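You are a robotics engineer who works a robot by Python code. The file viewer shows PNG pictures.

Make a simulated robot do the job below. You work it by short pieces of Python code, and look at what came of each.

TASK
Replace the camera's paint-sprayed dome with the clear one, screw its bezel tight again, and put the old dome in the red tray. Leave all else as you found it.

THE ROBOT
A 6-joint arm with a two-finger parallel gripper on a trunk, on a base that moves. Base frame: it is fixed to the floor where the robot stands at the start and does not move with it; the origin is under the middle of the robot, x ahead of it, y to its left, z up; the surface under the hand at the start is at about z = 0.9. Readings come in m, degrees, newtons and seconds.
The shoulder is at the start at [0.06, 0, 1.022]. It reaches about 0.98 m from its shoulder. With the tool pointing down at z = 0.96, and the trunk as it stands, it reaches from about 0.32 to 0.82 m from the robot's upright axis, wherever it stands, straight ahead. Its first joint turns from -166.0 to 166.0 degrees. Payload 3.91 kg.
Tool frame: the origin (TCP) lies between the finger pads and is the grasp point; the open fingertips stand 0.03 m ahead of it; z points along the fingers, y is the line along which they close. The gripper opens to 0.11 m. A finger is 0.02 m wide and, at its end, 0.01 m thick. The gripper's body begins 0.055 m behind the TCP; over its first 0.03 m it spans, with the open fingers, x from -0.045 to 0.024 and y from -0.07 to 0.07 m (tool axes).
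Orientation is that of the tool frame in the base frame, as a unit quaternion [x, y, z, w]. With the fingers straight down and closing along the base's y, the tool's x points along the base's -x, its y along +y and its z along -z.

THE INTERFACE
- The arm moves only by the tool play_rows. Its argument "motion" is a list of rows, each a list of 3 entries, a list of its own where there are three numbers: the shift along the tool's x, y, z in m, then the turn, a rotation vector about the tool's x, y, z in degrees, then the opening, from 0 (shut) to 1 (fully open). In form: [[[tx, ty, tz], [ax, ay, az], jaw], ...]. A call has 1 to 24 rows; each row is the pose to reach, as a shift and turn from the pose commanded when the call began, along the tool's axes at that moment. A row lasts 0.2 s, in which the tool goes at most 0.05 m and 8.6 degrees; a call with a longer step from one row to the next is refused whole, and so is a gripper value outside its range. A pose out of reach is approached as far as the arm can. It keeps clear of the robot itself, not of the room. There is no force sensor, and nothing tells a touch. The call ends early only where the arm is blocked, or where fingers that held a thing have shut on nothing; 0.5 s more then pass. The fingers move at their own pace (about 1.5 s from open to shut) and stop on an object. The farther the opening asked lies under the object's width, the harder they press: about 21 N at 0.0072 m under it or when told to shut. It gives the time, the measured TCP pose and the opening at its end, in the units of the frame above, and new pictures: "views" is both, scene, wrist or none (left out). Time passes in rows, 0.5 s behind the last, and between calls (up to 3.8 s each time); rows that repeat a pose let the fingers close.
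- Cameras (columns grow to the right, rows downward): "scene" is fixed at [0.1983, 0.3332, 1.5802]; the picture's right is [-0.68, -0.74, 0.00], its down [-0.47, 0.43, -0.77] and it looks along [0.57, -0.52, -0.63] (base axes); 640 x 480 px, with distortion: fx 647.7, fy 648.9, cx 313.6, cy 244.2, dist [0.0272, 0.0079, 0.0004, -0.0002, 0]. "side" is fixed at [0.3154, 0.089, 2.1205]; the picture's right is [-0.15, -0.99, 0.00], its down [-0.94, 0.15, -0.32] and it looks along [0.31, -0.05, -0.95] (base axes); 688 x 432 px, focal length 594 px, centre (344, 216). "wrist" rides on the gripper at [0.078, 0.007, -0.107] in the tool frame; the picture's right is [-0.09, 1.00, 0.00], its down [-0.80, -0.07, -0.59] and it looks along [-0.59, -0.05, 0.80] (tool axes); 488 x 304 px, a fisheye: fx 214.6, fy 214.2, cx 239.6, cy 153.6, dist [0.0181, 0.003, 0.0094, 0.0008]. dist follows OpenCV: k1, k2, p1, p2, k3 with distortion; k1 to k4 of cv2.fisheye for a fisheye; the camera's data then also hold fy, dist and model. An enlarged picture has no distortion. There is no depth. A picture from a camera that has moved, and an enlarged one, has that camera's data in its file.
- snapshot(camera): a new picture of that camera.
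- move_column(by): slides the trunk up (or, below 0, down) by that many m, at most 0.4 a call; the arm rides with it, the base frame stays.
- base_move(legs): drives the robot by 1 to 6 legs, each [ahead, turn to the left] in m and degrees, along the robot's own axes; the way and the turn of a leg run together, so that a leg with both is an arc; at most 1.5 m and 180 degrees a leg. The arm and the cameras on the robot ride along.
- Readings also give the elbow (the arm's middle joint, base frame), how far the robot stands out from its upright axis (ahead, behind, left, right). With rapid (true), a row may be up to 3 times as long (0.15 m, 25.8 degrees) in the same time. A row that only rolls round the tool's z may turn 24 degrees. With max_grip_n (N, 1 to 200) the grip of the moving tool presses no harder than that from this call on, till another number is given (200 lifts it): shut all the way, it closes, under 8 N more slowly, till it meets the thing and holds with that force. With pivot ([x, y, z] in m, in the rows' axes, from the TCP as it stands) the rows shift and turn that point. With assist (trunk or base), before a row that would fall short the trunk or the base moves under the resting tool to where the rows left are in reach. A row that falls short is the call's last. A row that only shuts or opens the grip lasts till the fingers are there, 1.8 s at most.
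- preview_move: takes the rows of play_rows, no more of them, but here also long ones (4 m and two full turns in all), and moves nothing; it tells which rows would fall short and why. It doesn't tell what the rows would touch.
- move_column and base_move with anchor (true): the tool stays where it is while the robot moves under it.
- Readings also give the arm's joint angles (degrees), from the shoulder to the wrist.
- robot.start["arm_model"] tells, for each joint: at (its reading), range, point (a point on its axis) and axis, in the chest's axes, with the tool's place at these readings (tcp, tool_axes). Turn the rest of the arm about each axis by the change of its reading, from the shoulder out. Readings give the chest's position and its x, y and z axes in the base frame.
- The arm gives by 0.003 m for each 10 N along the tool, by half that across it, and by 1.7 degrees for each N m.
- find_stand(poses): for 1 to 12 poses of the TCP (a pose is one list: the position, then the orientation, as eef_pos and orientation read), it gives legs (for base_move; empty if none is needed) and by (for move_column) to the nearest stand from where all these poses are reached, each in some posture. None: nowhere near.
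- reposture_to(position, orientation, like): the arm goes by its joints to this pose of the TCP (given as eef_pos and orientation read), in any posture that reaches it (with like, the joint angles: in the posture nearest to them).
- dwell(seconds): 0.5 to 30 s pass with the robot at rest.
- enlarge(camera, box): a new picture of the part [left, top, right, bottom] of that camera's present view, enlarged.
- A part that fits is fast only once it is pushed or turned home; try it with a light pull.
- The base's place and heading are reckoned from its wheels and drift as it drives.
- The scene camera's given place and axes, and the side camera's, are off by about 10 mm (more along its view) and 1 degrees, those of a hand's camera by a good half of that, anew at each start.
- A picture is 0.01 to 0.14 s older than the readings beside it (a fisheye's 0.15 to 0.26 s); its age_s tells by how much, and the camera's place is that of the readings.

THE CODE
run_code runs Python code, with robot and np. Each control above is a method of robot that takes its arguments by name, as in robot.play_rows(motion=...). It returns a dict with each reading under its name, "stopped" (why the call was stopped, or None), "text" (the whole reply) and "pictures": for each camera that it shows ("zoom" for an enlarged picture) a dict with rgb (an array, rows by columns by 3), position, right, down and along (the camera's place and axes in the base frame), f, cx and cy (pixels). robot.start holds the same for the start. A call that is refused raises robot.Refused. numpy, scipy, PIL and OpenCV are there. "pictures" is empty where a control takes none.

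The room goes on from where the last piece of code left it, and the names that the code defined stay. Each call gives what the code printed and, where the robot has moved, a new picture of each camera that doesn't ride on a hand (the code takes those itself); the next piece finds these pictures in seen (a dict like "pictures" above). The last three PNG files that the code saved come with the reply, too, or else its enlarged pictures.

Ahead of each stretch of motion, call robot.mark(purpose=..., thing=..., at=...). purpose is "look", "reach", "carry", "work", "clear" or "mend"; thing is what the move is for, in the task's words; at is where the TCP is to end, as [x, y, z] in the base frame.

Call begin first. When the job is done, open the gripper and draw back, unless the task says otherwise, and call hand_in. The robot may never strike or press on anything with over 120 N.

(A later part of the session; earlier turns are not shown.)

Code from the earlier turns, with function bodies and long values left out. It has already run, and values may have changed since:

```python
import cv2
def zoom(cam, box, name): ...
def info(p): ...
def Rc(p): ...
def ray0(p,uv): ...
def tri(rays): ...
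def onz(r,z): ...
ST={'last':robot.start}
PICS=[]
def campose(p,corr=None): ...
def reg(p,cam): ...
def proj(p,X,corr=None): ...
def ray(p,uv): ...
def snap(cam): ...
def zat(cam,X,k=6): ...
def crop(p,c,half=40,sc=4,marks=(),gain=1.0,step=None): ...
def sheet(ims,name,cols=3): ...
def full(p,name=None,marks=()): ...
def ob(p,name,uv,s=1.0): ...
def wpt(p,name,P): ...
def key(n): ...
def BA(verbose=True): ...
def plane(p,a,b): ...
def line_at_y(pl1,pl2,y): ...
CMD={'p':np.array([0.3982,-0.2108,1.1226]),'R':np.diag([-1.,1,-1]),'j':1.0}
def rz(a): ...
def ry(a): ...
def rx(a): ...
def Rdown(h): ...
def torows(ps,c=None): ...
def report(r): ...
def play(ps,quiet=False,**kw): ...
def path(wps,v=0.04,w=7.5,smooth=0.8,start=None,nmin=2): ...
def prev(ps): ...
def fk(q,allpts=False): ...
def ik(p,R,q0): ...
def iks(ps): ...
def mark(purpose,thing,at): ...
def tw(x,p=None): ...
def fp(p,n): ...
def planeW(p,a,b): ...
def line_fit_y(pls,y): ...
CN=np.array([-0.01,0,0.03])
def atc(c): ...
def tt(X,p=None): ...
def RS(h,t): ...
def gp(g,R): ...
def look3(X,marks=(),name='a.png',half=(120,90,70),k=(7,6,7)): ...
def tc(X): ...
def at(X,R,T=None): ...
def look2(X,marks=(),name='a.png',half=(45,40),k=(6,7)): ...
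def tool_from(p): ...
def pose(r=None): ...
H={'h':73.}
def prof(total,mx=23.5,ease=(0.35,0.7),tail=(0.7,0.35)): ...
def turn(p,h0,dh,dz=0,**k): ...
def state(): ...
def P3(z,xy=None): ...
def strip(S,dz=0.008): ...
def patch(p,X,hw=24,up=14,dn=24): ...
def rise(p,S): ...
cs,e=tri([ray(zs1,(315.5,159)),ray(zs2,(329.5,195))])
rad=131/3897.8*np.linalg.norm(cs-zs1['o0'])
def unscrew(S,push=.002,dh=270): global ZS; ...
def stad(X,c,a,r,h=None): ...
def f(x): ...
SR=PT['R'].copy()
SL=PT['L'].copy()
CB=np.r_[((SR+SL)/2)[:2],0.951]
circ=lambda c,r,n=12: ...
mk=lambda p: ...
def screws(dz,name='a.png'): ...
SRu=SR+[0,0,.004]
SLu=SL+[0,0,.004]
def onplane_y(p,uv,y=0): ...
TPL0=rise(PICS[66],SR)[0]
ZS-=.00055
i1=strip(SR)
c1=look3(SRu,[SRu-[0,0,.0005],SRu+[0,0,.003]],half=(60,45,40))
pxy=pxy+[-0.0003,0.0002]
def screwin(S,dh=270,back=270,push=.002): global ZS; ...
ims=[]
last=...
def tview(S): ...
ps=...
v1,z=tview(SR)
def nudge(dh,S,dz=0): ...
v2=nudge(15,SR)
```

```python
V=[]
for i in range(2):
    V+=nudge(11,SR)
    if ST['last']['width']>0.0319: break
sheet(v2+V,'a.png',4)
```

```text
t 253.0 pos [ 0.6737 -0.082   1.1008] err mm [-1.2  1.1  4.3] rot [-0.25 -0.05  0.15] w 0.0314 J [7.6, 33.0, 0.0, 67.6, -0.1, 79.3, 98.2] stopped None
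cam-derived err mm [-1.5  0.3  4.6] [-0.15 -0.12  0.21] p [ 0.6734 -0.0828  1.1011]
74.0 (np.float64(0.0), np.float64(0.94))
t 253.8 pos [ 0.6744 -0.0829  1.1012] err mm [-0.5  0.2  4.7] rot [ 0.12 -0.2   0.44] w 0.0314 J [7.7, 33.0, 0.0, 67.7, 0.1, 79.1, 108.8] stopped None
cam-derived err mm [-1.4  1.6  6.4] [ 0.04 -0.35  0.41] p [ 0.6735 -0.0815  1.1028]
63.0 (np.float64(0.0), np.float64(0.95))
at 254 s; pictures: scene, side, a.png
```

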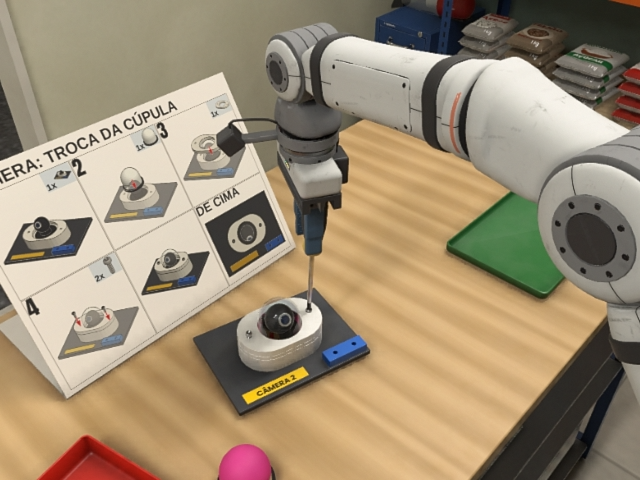

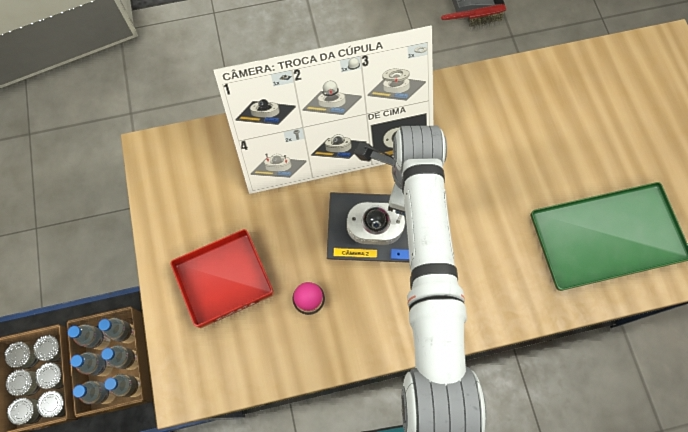

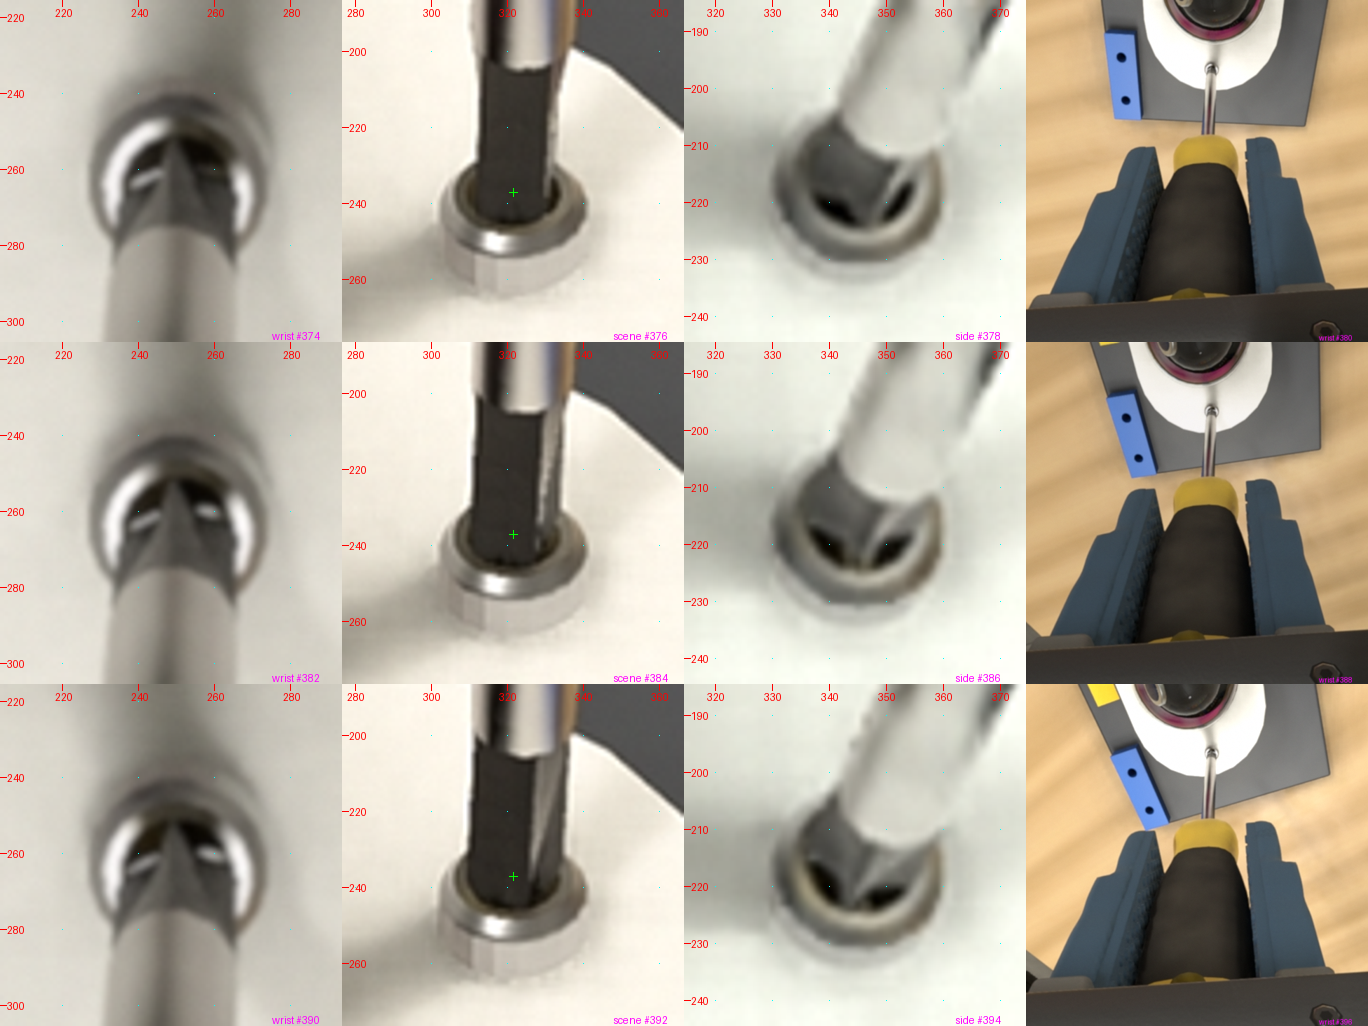

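```python
V=[]
for i in range(3):
    V+=nudge(13,SR)
    if ST['last']['width']>0.0317: break
sheet(V,'a.png',4)
```

```text
t 254.8 pos [ 0.676  -0.0825  1.1013] err mm [1.1 0.6 4.8] rot [-0.05  0.1   0.31] w 0.0314 J [7.6, 33.1, 0.0, 67.4, -0.1, 79.5, 122.1] stopped None
cam-derived err mm [-0.2  0.5  5.7] [-0.1   0.04  0.34] p [ 0.6747 -0.0826  1.1022]
50.0 (np.float64(0.0), np.float64(0.94))
t 255.6 pos [ 0.6756 -0.0828  1.1013] err mm [0.7 0.3 4.8] rot [ 0.04 -0.11  0.92] w 0.0314 J [7.7, 33.1, 0.0, 67.5, 0.1, 79.4, 134.4] stopped None
cam-derived err mm [-0.8  0.7  6.7] [ 0.06 -0.05  0.86] p [ 0.6741 -0.0824  1.1031]
37.0 (np.float64(0.0), np.float64(0.93))
t 256.5 pos [ 0.6732 -0.0827  1.1013] err mm [-1.7  0.4  4.8] rot [ 0.1  -0.45  0.96] w 0.0314 J [7.7, 32.8, 0.0, 68.0, 0.1, 78.8, 147.3] stopped None
cam-derived err mm [-2.6  0.8  5. ] [ 0.07 -0.4   0.95] p [ 0.6723 -0.0823  1.1014]
24.0 (np.float64(-0.05), np.float64(0.95))
at 257 s; pictures: scene, side, a.png
```

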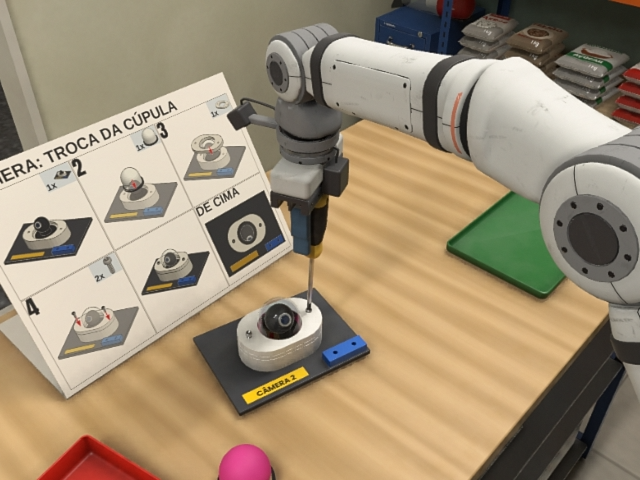

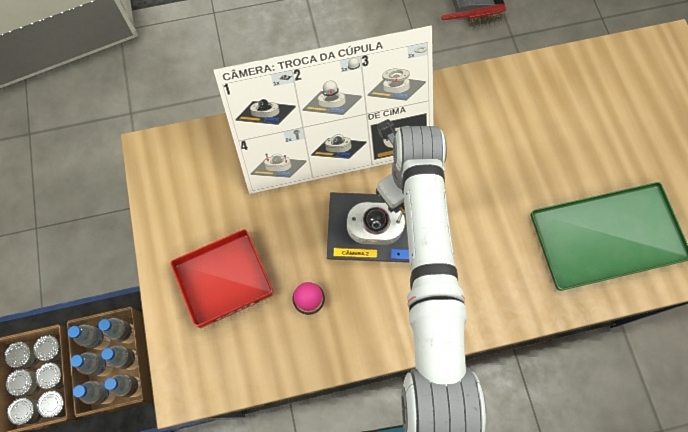

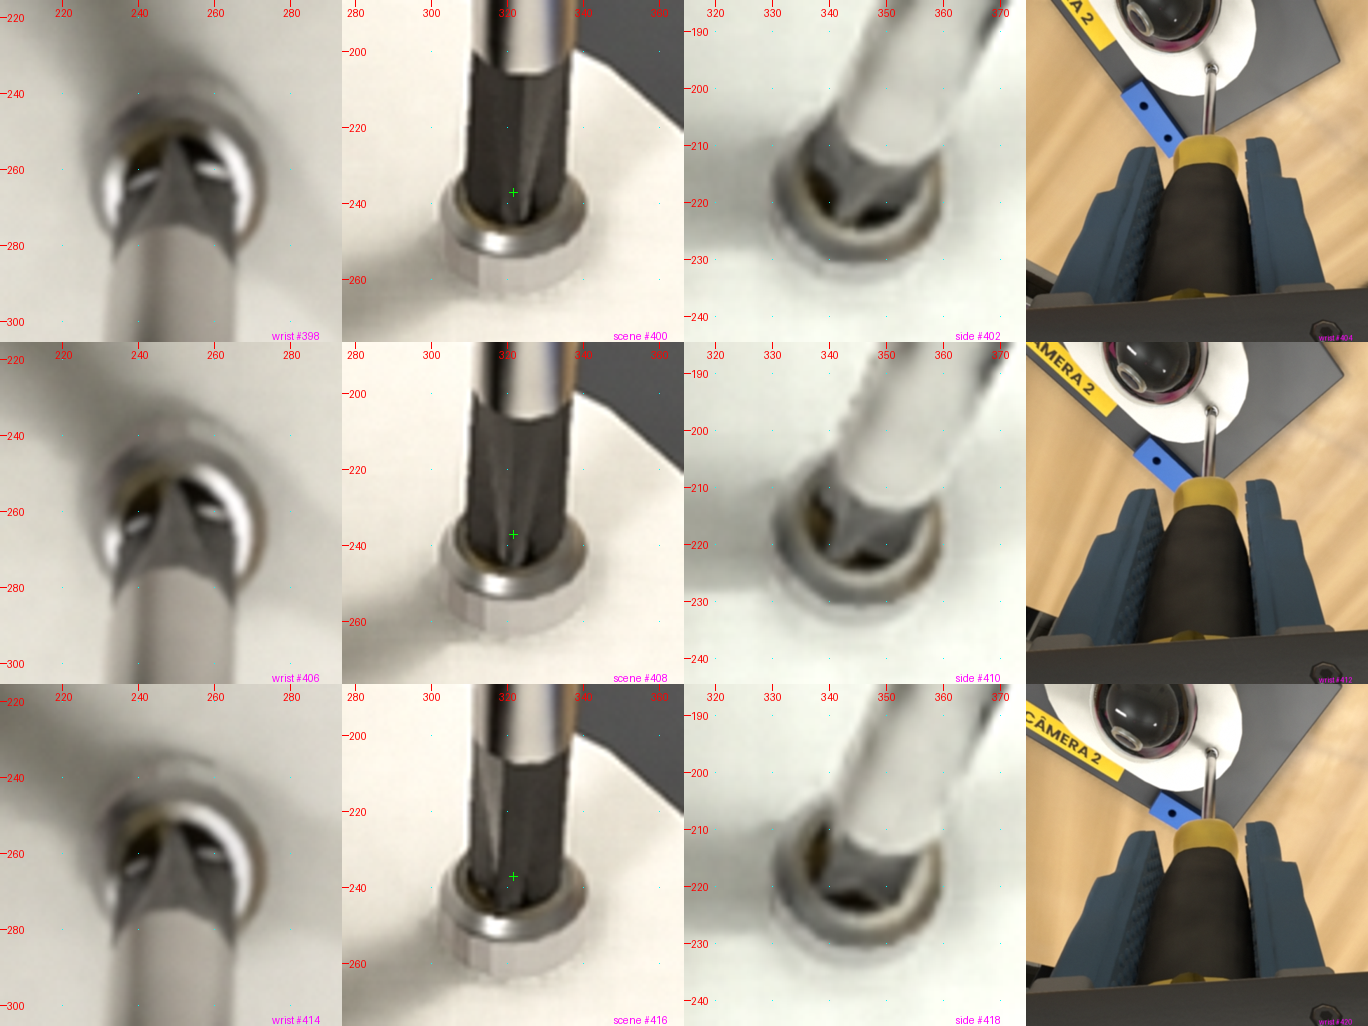

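```python
def edge(p,S):
    u,v=proj(p,S);g=p['rgb'].astype(np.float32).mean(2)
    M=np.float32([[1,0,u+3],[0,.1,v+12]]);a=cv2.warpAffine(g,M,(6,90),flags=cv2.INTER_CUBIC|cv2.WARP_INVERSE_MAP).mean(1)
    lo=a[10:25].mean();hi=a[70:85].mean();return round(float(12+.1*(25+np.sum((hi-a[25:70])/(hi-lo)))),2)
for i in(2,66,78,82,86,98,124,134,364,368,376,384,392,400,408,416): print(i,edge(PICS[i],SR))
sheet([crop(PICS[i],(240,400),70,3,[],1.6) for i in(372,396,404,412,420)]+[crop(PICS[i],proj(PICS[i],SR)+[0,10],26,8,[],.6) for i in(384,392,400,408,416)],'a.png',5)
```

```text
2 16.72
66 16.81
78 16.79
82 16.8
86 16.78
98 16.76
124 16.1
134 15.04
364 15.36
368 16.4
376 16.56
384 16.7
392 16.72
400 16.76
408 16.74
416 16.86
at 257 s; pictures: none, as the robot has not moved
```

```python
sheet([crop(PICS[i],(240,400),70,2,[],1.6) for i in(372,396,404,412,420)]+[crop(PICS[i],proj(PICS[i],SR)+[0,10],26,5.4,[],.5) for i in(384,392,400,408,416)],'d.png',5)
for i,z in((312,.004),(318,.004),(340,.004),(348,.0034),(352,.0034),(356,.0028),(358,.0022),(360,.0016),(362,.001),(364,.0004),(150,.0012),(152,.0018),(154,.0024),(156,.003),(158,.0036),(160,.0042),(162,.0042)): print(i,round(z*1000-(edge(PICS[i],SR+[0,0,z])-16.79)/3.17,3))
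```

```text
312 3.959
318 3.972
340 3.953
348 3.406
352 3.441
356 2.762
358 2.219
360 1.625
362 1.063
364 0.438
150 1.121
152 1.705
154 2.274
156 2.849
158 3.553
160 4.235
162 4.336
at 257 s; pictures: d.png
```

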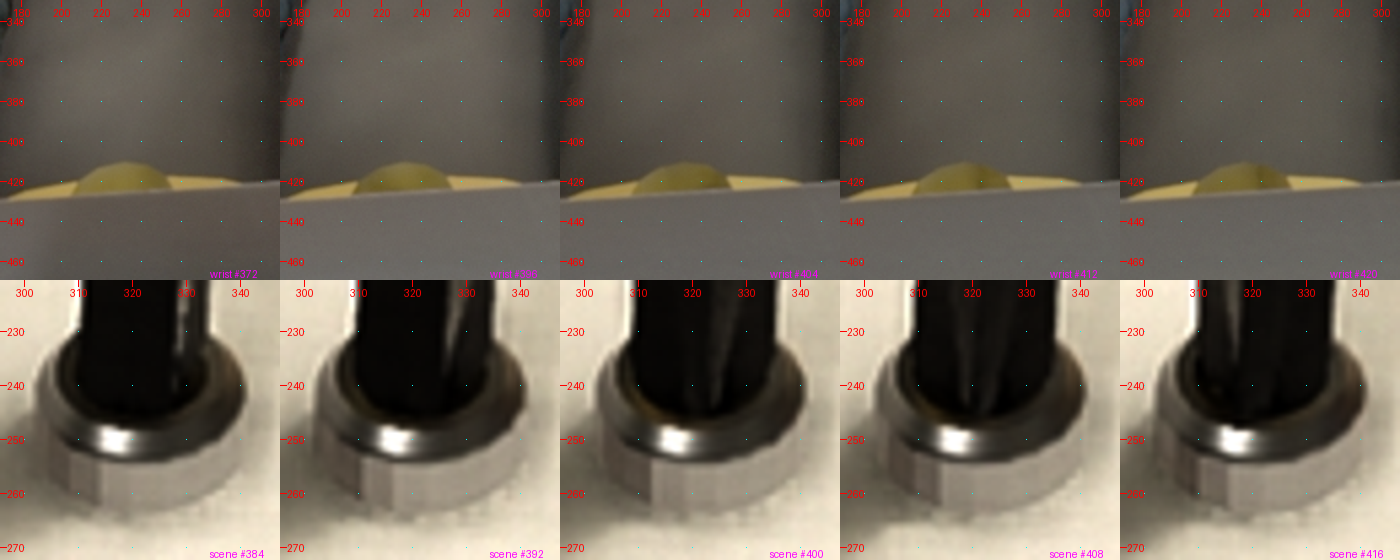

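```python
V=nudge(11,SR)
if ST['last']['width']<0.0317: V+=nudge(10,SR)
sheet(V,'a.png',4)
```

```text
t 257.4 pos [ 0.6749 -0.0839  1.1014] err mm [ 0.  -0.8  4.9] rot [ 0.13 -0.1   1.25] w 0.0314 J [7.8, 33.1, 0.0, 67.5, 0.2, 79.3, 158.0] stopped None
cam-derived err mm [-0.1  0.6  5.4] [ 0.12 -0.19  1.15] p [ 0.6748 -0.0825  1.1019]
13.0 (np.float64(-0.05), np.float64(0.95))
t 258.5 pos [ 0.6747 -0.0836  1.1013] err mm [-0.2 -0.5  4.8] rot [ 0.24 -0.22  1.13] w 0.0314 J [7.7, 33.0, 0.0, 67.7, 0.1, 79.1, 168.2] stopped None
cam-derived err mm [-0.2  0.9  5. ] [ 0.05 -0.17  1.07] p [ 0.6747 -0.0822  1.1014]
3.0 (np.float64(-0.05), np.float64(0.95))
at 258 s; pictures: scene, side, a.png
```

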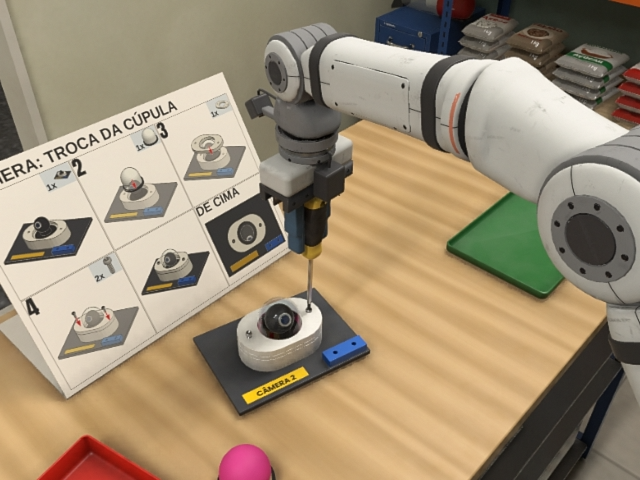

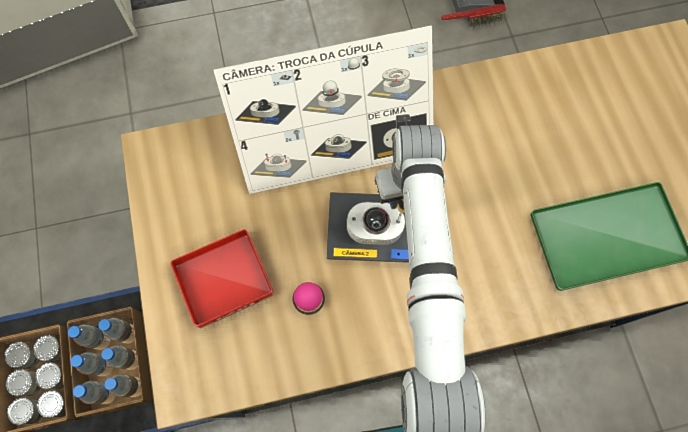

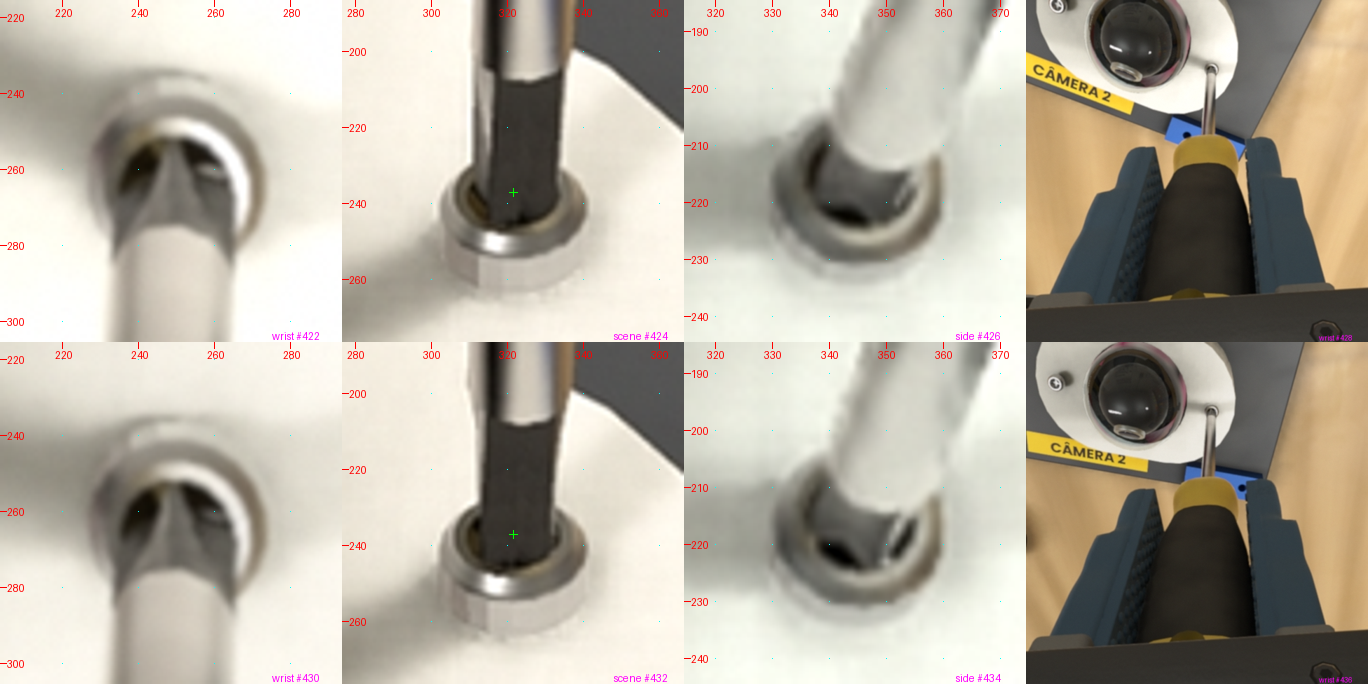

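```python
print([edge(PICS[i],SR) for i in(424,432)])
pxyR=pxy.copy();pxyL=pxyR+(SL-SR)[:2]+[0.0003,-0.0002]
ZS=1.1050
mark('reach','left bezel screw',P3(ZS,pxyL))
play([(P3(1.099),Rdown(4.5),0),(P3(1.104),Rdown(5),0),(P3(1.110),Rdown(5),0)],quiet=True)
e1_=zat('scene',SR,6);e2_=zat('side',SR,7)
z0=1.110;ze=ZS+.008
tr=path([(P3(z0+.046,pxyR),np.eye(3),0,0.013),(P3(z0+.056,(pxyR+pxyL)/2),np.eye(3),0,0.013),(P3(z0+.046,pxyL),np.eye(3),0,0.013),(P3(ze,pxyL),np.eye(3),0,0.010)],start=(CMD['p'],np.eye(3),0),smooth=1.2)
n=len(tr);s=np.r_[prof(340,mx=23),np.ones(30)][:n];print(n,s[-3:])
ps=[(t[0],Rdown(5+340*k),0) for t,k in zip(tr,s)]
print('clearance',min(np.linalg.norm(p[0]-[0,0,.1507]-cs)-rad for p in ps))
assert s[-1]>.999
r=play(ps+ps[-1:],rapid=True);H['h']=345.;pxy=pxyL.copy();state()
c1=look3(SLu,[SLu,SLu+[0,0,.004]],half=(60,45,40))
sheet([crop(e1_,proj(e1_,SR),40,5),crop(e2_,proj(e2_,SR),40,5)],'c.png')
```

```text
[16.83, 16.82]
19 [1. 1. 1.]
clearance 0.016283052560279076
t 263.5 pos [0.6945 0.0057 1.114 ] err mm [ 1.  -0.9  1. ] rot [ 0.21 -0.14 -0.29] w 0.0314 J [-0.5, 35.2, 0.0, 61.9, 0.2, 82.7, -164.3] stopped None
cam-derived err mm [-0.4  0.2  0.1] [ 0.29 -0.08 -0.23] p [0.693  0.0068 1.1131]
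at 264 s; pictures: scene, side, a.png, c.png
```

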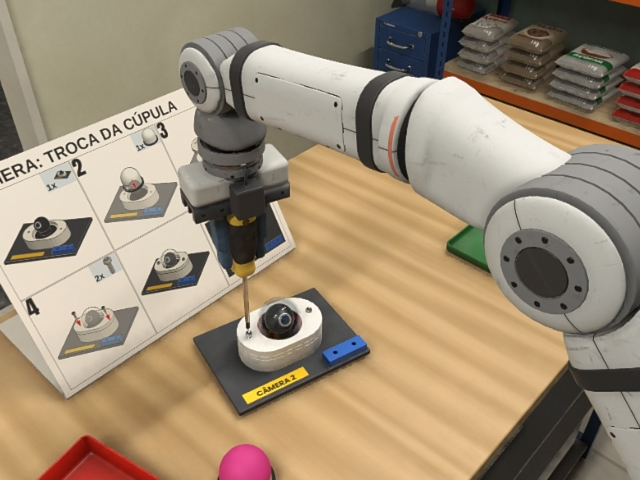

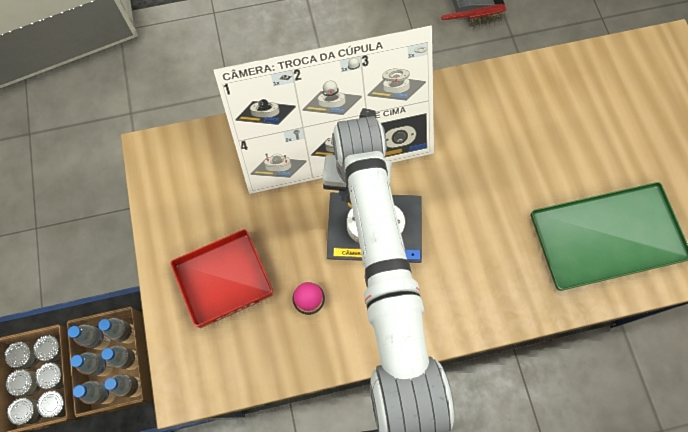

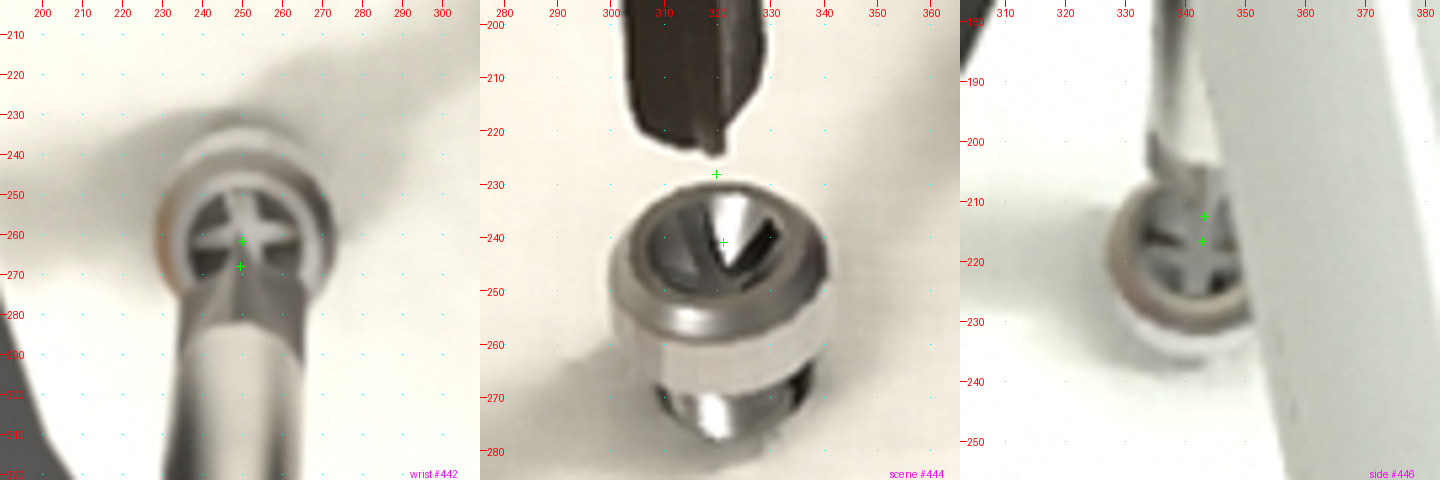

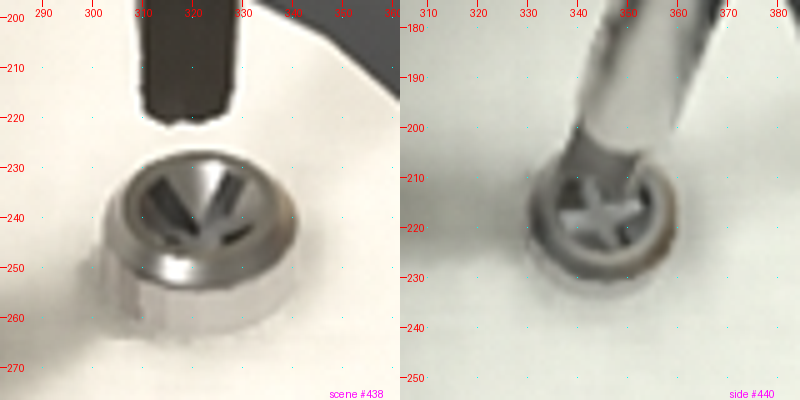

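```python
pxy=pxyL=pxyL+[-0.0003,-0.0004]
E0=edge(PICS[166],SL);print(E0,edge(PICS[2],SL))
def riseL(p):
    z=rise(p,SL)[0]/1000;return round(z*1000-(edge(p,SL+[0,0,z])-E0)/3.17,2)
last=riseL(c1[1]);print(last,[riseL(PICS[i]) for i in range(170,186,2)])
mark('work','left bezel screw',P3(ZS-.004))
ims=[]
for i in range(6):
    ims.append(screwin(SL));z=riseL(PICS[-1]);print(z)
    if abs(last-z-.6)>.25: break
    last=z
sheet(ims,'a.png',3)
```

```text
17.64 17.48
3.92 [np.float64(0.42), np.float64(1.06), np.float64(1.68), np.float64(2.25), np.float64(2.86), np.float64(3.41), np.float64(4.34), np.float64(4.28)]
t 267.5 pos [0.6936 0.0062 1.1112] err mm [ 0.4 -0.  -0.4] rot [ 0.23 -0.11  0.21] w 0.0314 J [-0.5, 35.1, 0.0, 62.4, 0.2, 82.4, 105.2] stopped None
3.36
t 274.6 pos [0.6935 0.0056 1.1114] err mm [ 0.3 -0.6  0.4] rot [ 0.07 -0.09  0.21] w 0.0314 J [-0.6, 35.1, 0.0, 62.4, 0.1, 82.3, 105.3] stopped None
2.72
t 281.8 pos [0.6946 0.0062 1.1094] err mm [ 1.4 -0.  -1. ] rot [-0.14  0.18  0.3 ] w 0.0314 J [-0.6, 35.3, 0.0, 62.3, -0.1, 82.5, 105.3] stopped None
2.12
t 288.8 pos [0.6938 0.0064 1.1092] err mm [ 0.6  0.2 -0.6] rot [ 0.41  0.03 -0.21] w 0.0314 J [-0.5, 35.3, 0.0, 62.4, 0.3, 82.3, 105.6] stopped None
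1.54
t 296.2 pos [0.6943 0.0062 1.1091] err mm [ 1.1 -0.  -0.1] rot [0.11 0.23 0.3 ] w 0.0314 J [-0.6, 35.4, 0.0, 62.3, 0.0, 82.4, 105.4] stopped None
0.92
t 303.3 pos [0.694  0.0062 1.1073] err mm [ 0.8 -0.  -1.3] rot [-0.23  0.11 -0.11] w 0.0314 J [-0.7, 35.3, 0.0, 62.6, -0.3, 82.3, 105.9] stopped None
0.33
at 303 s; pictures: scene, side, a.png
```

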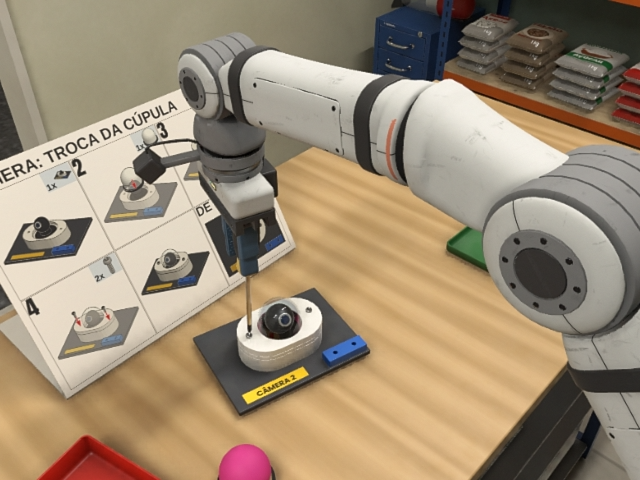

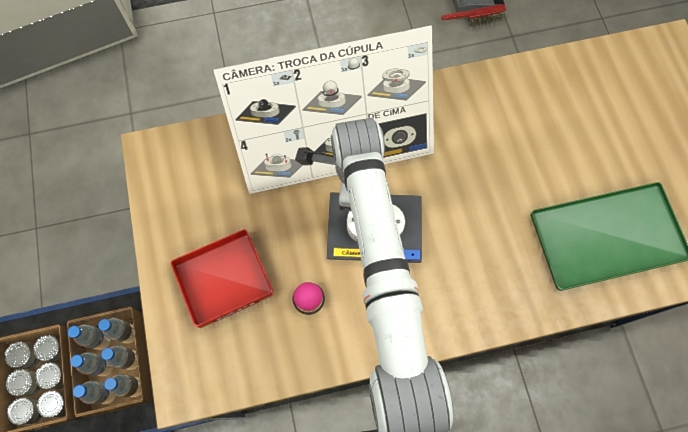

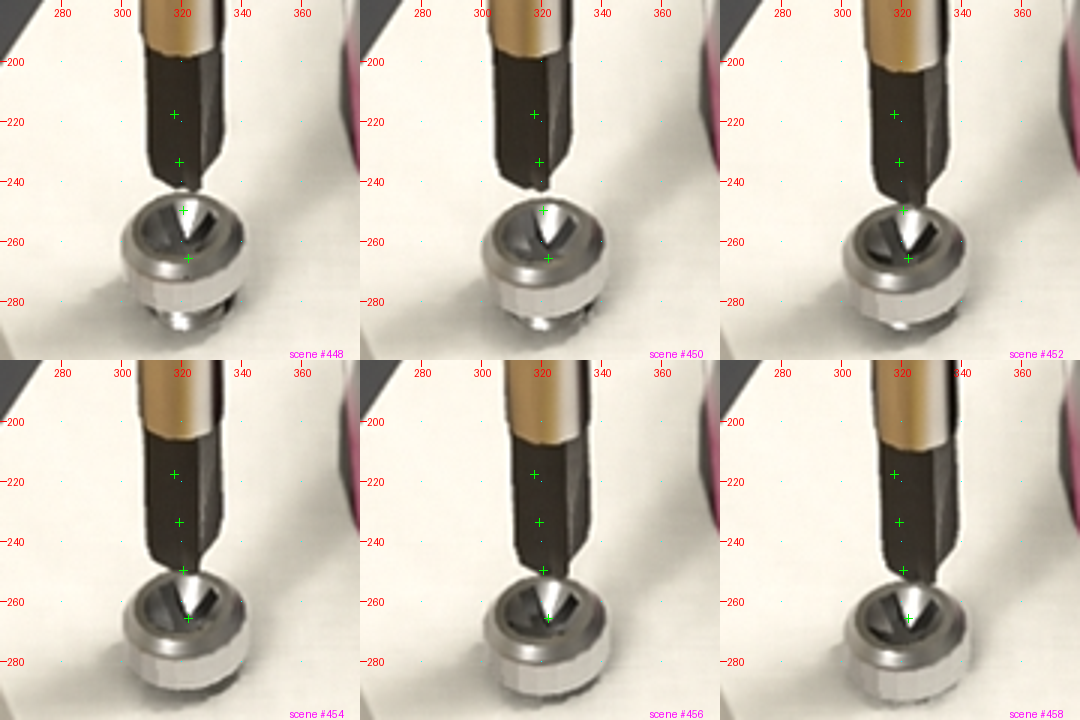

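```python
play(turn(P3(ZS+.0072),75,270,ease=(.5,),tail=(.6,.25)),quiet=True)
ps=[(P3(ZS+.002),Rdown(345),0),(P3(ZS-.002),Rdown(345),0)]+turn(P3(ZS-.003),345,-218,dz=-.002,ease=(.3,.7),tail=(.7,.5,.3,.1,0))
r=play(ps);H['h']=127.;state();v1,z=tview(SL);print(z,riseL(PICS[-5]))
v2=nudge(16,SL)
sheet(v1+v2,'a.png',4)
```

```text
t 309.9 pos [0.693  0.0078 1.1017] err mm [-0.2  1.6  5.3] rot [ 0.15 -0.2   0.54] w 0.0314 J [-0.6, 35.2, 0.0, 63.9, 0.2, 80.7, 53.0] stopped None
cam-derived err mm [-0.4  1.1  5.7] [ 0.1  -0.25  0.61] p [0.6928 0.0073 1.1021]
(np.float64(-0.15), np.float64(0.72)) 0.04
t 311.1 pos [0.6933 0.0075 1.1016] err mm [0.1 1.3 5.2] rot [ 0.03 -0.16  0.76] w 0.0314 J [-0.6, 35.3, 0.0, 63.8, 0.1, 80.8, 68.8] stopped None
cam-derived err mm [-0.7  0.2  4.7] [ 0.03 -0.22  0.74] p [0.6925 0.0064 1.1011]
111.0 (np.float64(-0.15), np.float64(0.79))
at 311 s; pictures: scene, side, a.png
```

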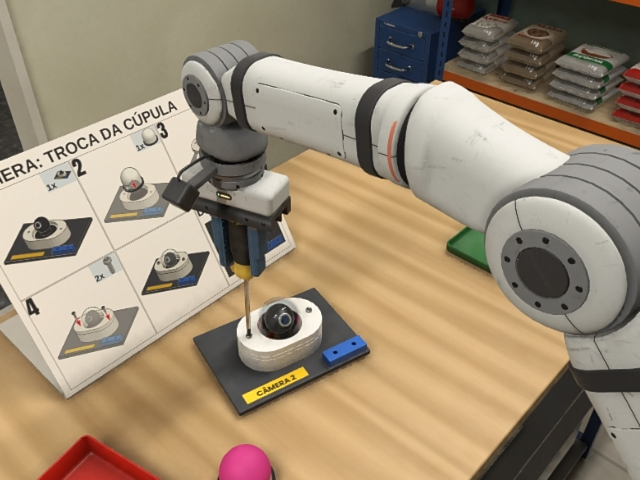

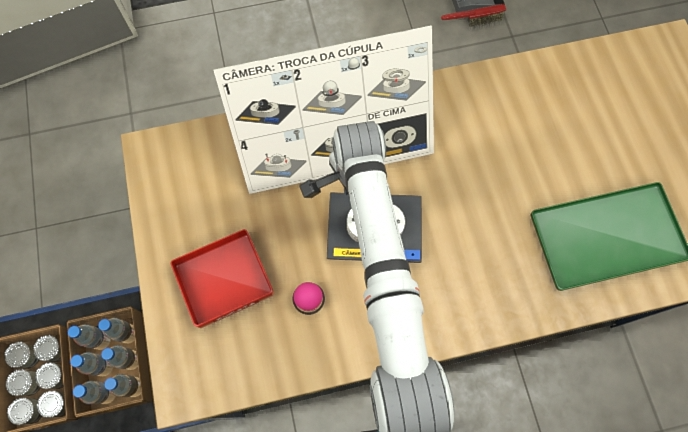

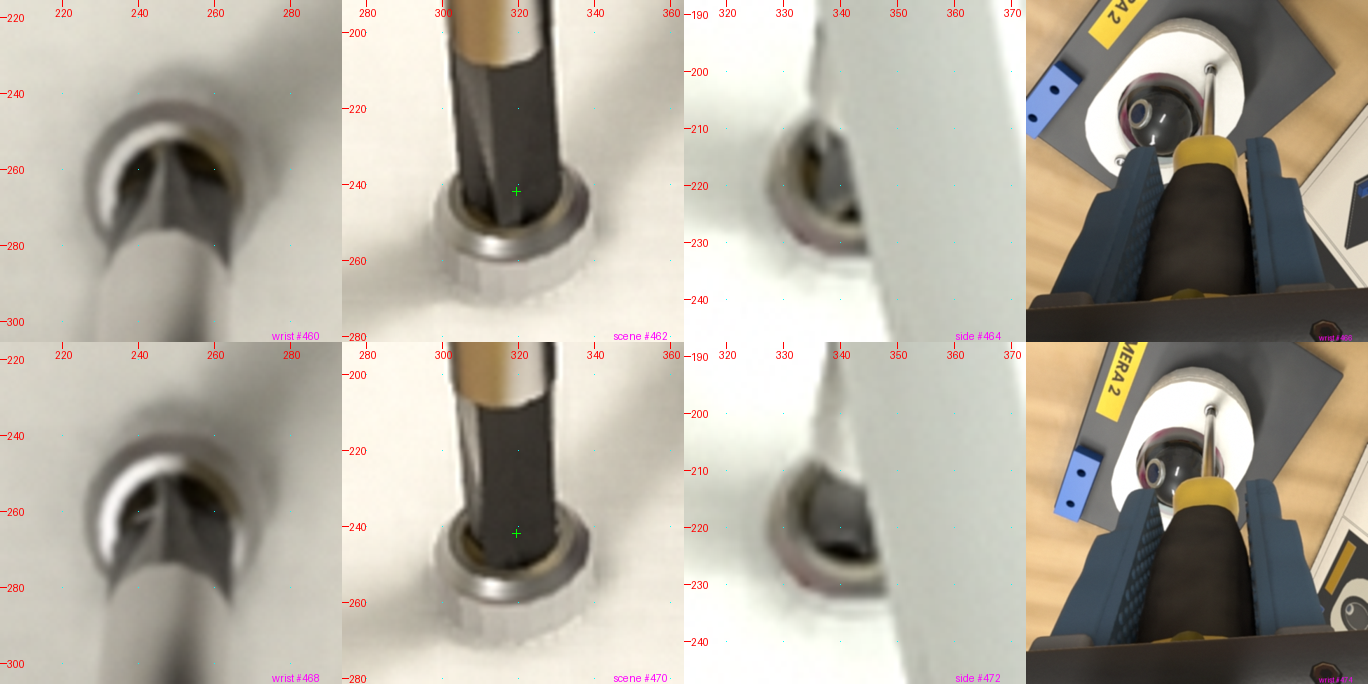

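```python
v3=nudge(16,SL)
sheet(v3,'a.png',4)
```

```text
t 312.4 pos [0.6928 0.0078 1.1016] err mm [-0.4  1.6  5.2] rot [-0.15 -0.33  1.  ] w 0.0314 J [-0.7, 35.2, 0.0, 64.0, -0.1, 80.6, 84.6] stopped None
cam-derived err mm [-1.1  0.5  5.6] [-0.06 -0.28  1.06] p [0.6921 0.0067 1.102 ]
95.0 (np.float64(-0.15), np.float64(0.79))
at 312 s; pictures: scene, side, a.png
```

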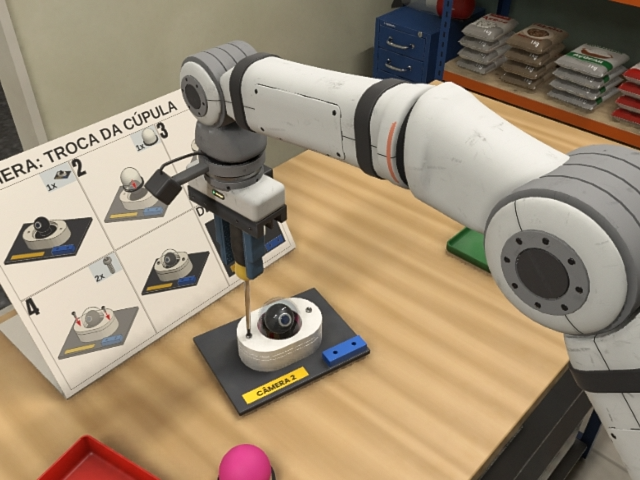

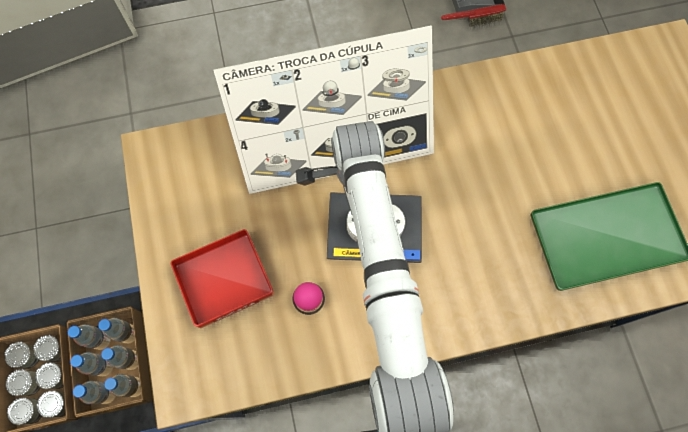

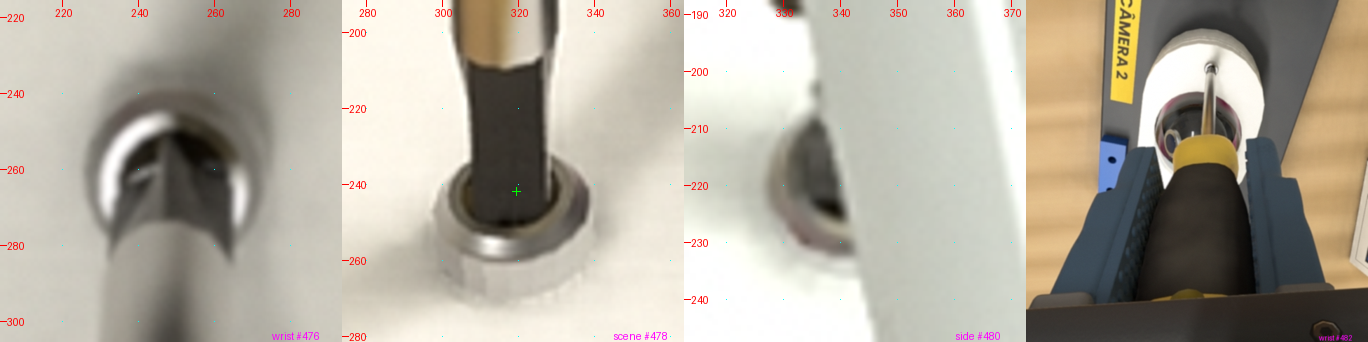

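```python
TIP=np.array([0,0,0.1507]);Rl=RS(267,67)
tipT=np.array([0.619,-0.647,0.9055])
R1=Rdown(100);R2=RS(170,2);R3=RS(235,30)
p1_=P3(1.112)
ps=[(P3(1.099),Rdown(96.3),0),(P3(1.104),Rdown(97),0)]
ps+=path([(P3(1.118),Rdown(97),0,0.012),(P3(1.16)+[-.012,0,0],Rdown(112),0,0.022),(np.array([0.635,-0.17,1.155]),R2,0),(np.array([0.615,-0.37,1.09]),R3,0),(at(tipT+[0,0,.03],Rl),Rl,0),(at(tipT+[0,0,.0],Rl),Rl,0,.012)],start=ps[-1],w=8.2)
d=np.array([np.cos(np.radians(267)),np.sin(np.radians(267)),0])
GP=np.array([-0.007,0,-0.008]);Lg=0.159
arc=[(gp(tipT-d*Lg*np.cos(np.radians(a))+[0,0,Lg*np.sin(np.radians(a))],Rl),Rl,0) for a in(19,16.5,14,11.5,9.5,8,7.3,7.3)]
Q=iks(ps+arc);print(np.round(Q,0)[::3],len(ps))
print('tip-dome',min(np.linalg.norm(p+R@TIP-cs)-rad for p,R,_ in ps))
print(np.array([p+R@TIP for p,R,_ in ps])[::2])
print('finger corner',arc[-1][0]+Rl@CN,'box',arc[-1][0]+Rl@[-.045,0,-.07],ps[-1][0],arc[0][0])
```

```text
[[ -1.  35.  -0.  64.   0.  81.  84.]
 [ -1.  35.   0.  62.   0.  83.  83.]
 [  1.  33.  -0.  59.   0.  88.  62.]
 [  8.  31.  -0.  63.   0.  88.  31.]
 [ 15.  30.  -0.  64.  -0.  88.  -0.]
 [ 19.  36.  -0.  58.  -7.  94. -27.]
 [ 22.  41.  -0.  53. -18.  95. -52.]
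 [ 25.  44.  -0.  54. -29.  88. -75.]
 [ 26.  45.  -0.  64. -50.  71. -77.]
 [ 28.  49.  -0.  73. -79.  57. -65.]
 [ 29.  52.  -0.  74. -85.  56. -60.]
 [ 29.  53.  -0.  75. -86.  56. -59.]
 [ 28.  55.  -0.  75. -87.  56. -56.]
 [ 28.  55.  -0.  75. -87.  56. -56.]] 32
tip-dome 0.01583130027791774
[[ 0.6932  0.0062  0.9483]
 [ 0.6932  0.0062  0.9546]
 [ 0.6894  0.0062  0.9801]
 [ 0.677  -0.0087  1.0083]
 [ 0.6628 -0.0565  1.0075]
 [ 0.6484 -0.1054  1.0061]
 [ 0.6339 -0.1547  1.0046]
 [ 0.6153 -0.2087  0.9947]
 [ 0.5974 -0.2675  0.9828]
 [ 0.5837 -0.3291  0.9728]
 [ 0.5748 -0.3921  0.9643]
 [ 0.5744 -0.4618  0.9539]
 [ 0.5862 -0.5383  0.9434]
 [ 0.6046 -0.6079  0.9376]
 [ 0.6189 -0.6467  0.9265]
 [ 0.619  -0.647   0.9068]]
finger corner [ 0.6255 -0.5233  0.9081] box [ 0.631  -0.4177  0.9149] [ 0.6263 -0.5085  0.9644] [ 0.6263 -0.507   0.9606]
at 312 s; pictures: none, as the robot has not moved
```

```python
mark('carry','screwdriver',arc[-1][0]-[0,0,.003])
r=play(ps[:22],quiet=True);r=play(ps[22:-1])
r=play(arc,max_grip_n=10);state()
d1=zat('scene',tw([0.02,0,.05]),4);d2=zat('side',tw([0.02,0,.05]),5);d3=zat('wrist',tw([0.02,0,.05]),2.5)
sheet([full(d1),full(d2),full(d3)],'a.png',2)
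```

```text
t 319.4 pos [ 0.6264 -0.5096  0.9645] err mm [ 0.1 -1.1 -1.2] rot [-0.09 -0.01 -0.1 ] w 0.0314 J [29.0, 52.5, 0.0, 74.2, -85.0, 56.3, -60.2] stopped None
t 321.2 pos [ 0.627  -0.4997  0.9289] err mm [ 0.3 -0.1 -0.1] rot [-0.33  0.02 -0.21] w 0.0318 J [28.2, 55.1, 0.0, 75.4, -87.5, 56.8, -55.3] stopped None
cam-derived err mm [ 0.9  0.4 -0.4] [-0.41  0.01 -0.12] p [ 0.6277 -0.4992  0.9287]
at 321 s; pictures: scene, side, a.png
```

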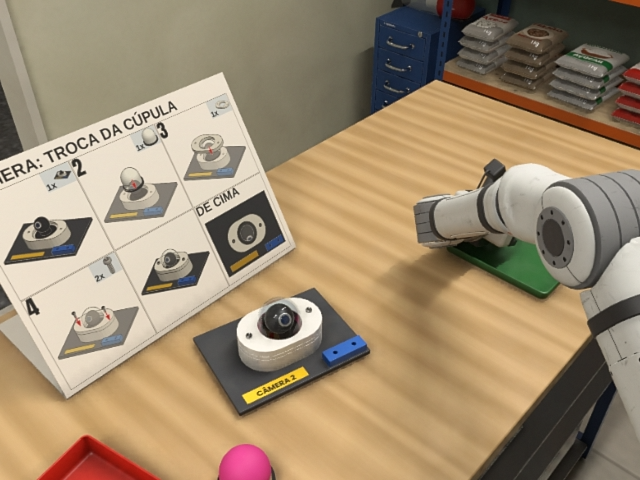

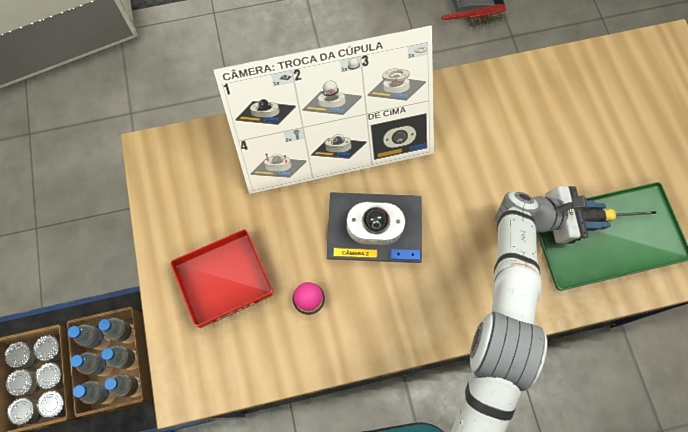

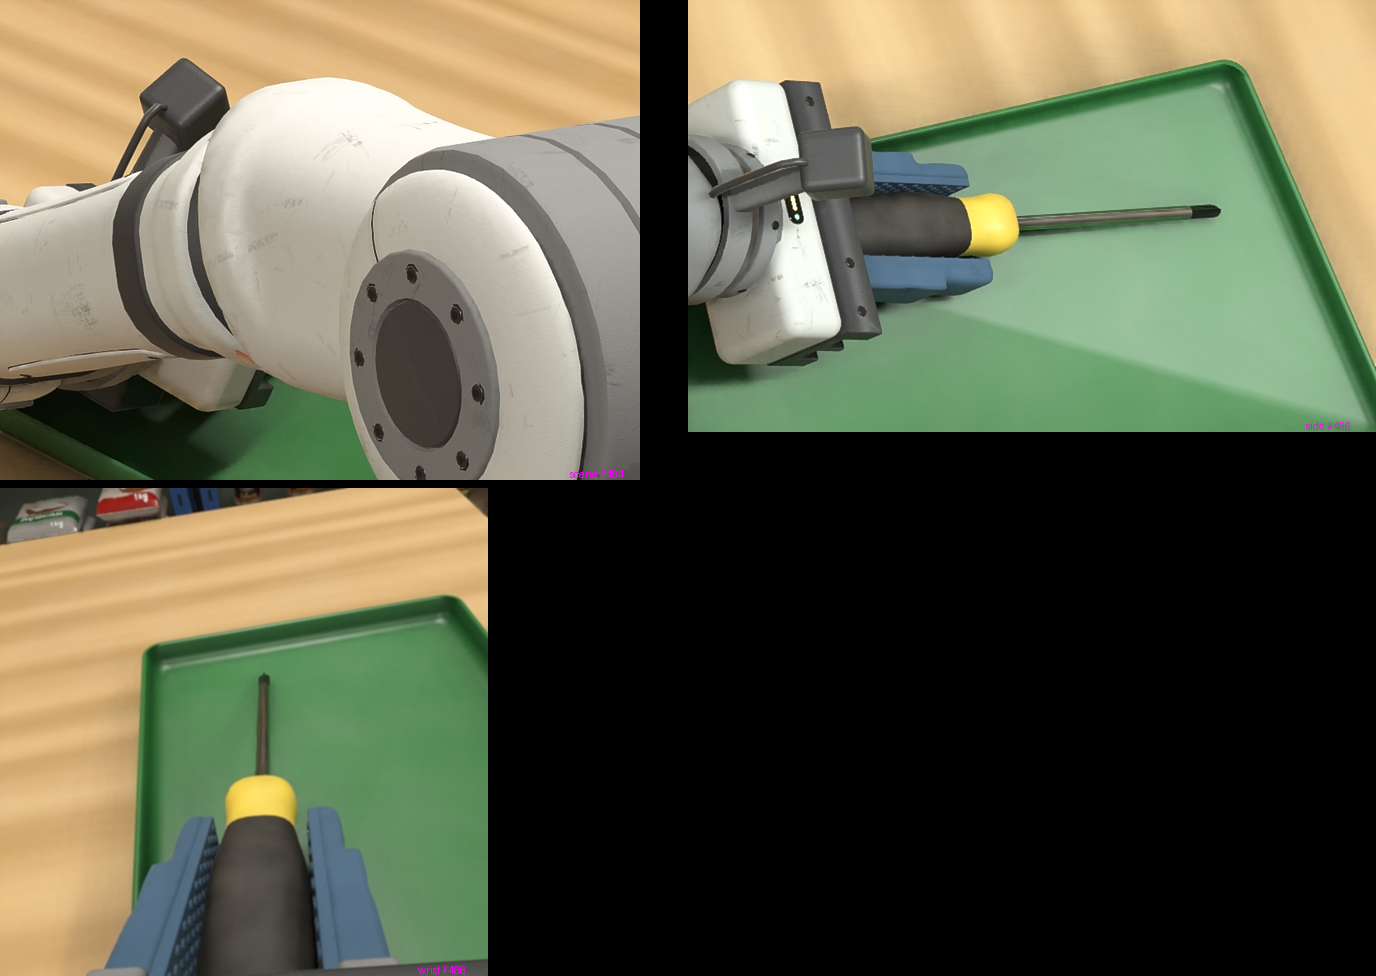

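```python
pl_=CMD['p']-[0,0,.0025]
r=play([(pl_,Rl,0),(pl_,Rl,0.38)]);state()
d3=zat('wrist',tw([0.02,0,.05]),2.5);d2=zat('side',[.6,.24,.92],3);e1_=zat('scene',CB,6)
sheet([full(d3),full(d2,marks=[proj(d2,x) for x in circ([.555,.124,.906],.0334)]),full(e1_)],'a.png',2)
```

```text
t 322.0 pos [ 0.6264 -0.4989  0.9274] err mm [-0.3  0.7  0.9] rot [ 0.03  0.15 -0.3 ] w 0.0416 J [28.3, 55.3, 0.0, 75.3, -87.2, 56.6, -55.5] stopped None
cam-derived err mm [ 0.   1.8 -0. ] [ 0.06  0.16 -0.06] p [ 0.6267 -0.4978  0.9265]
at 322 s; pictures: scene, side, a.png
```

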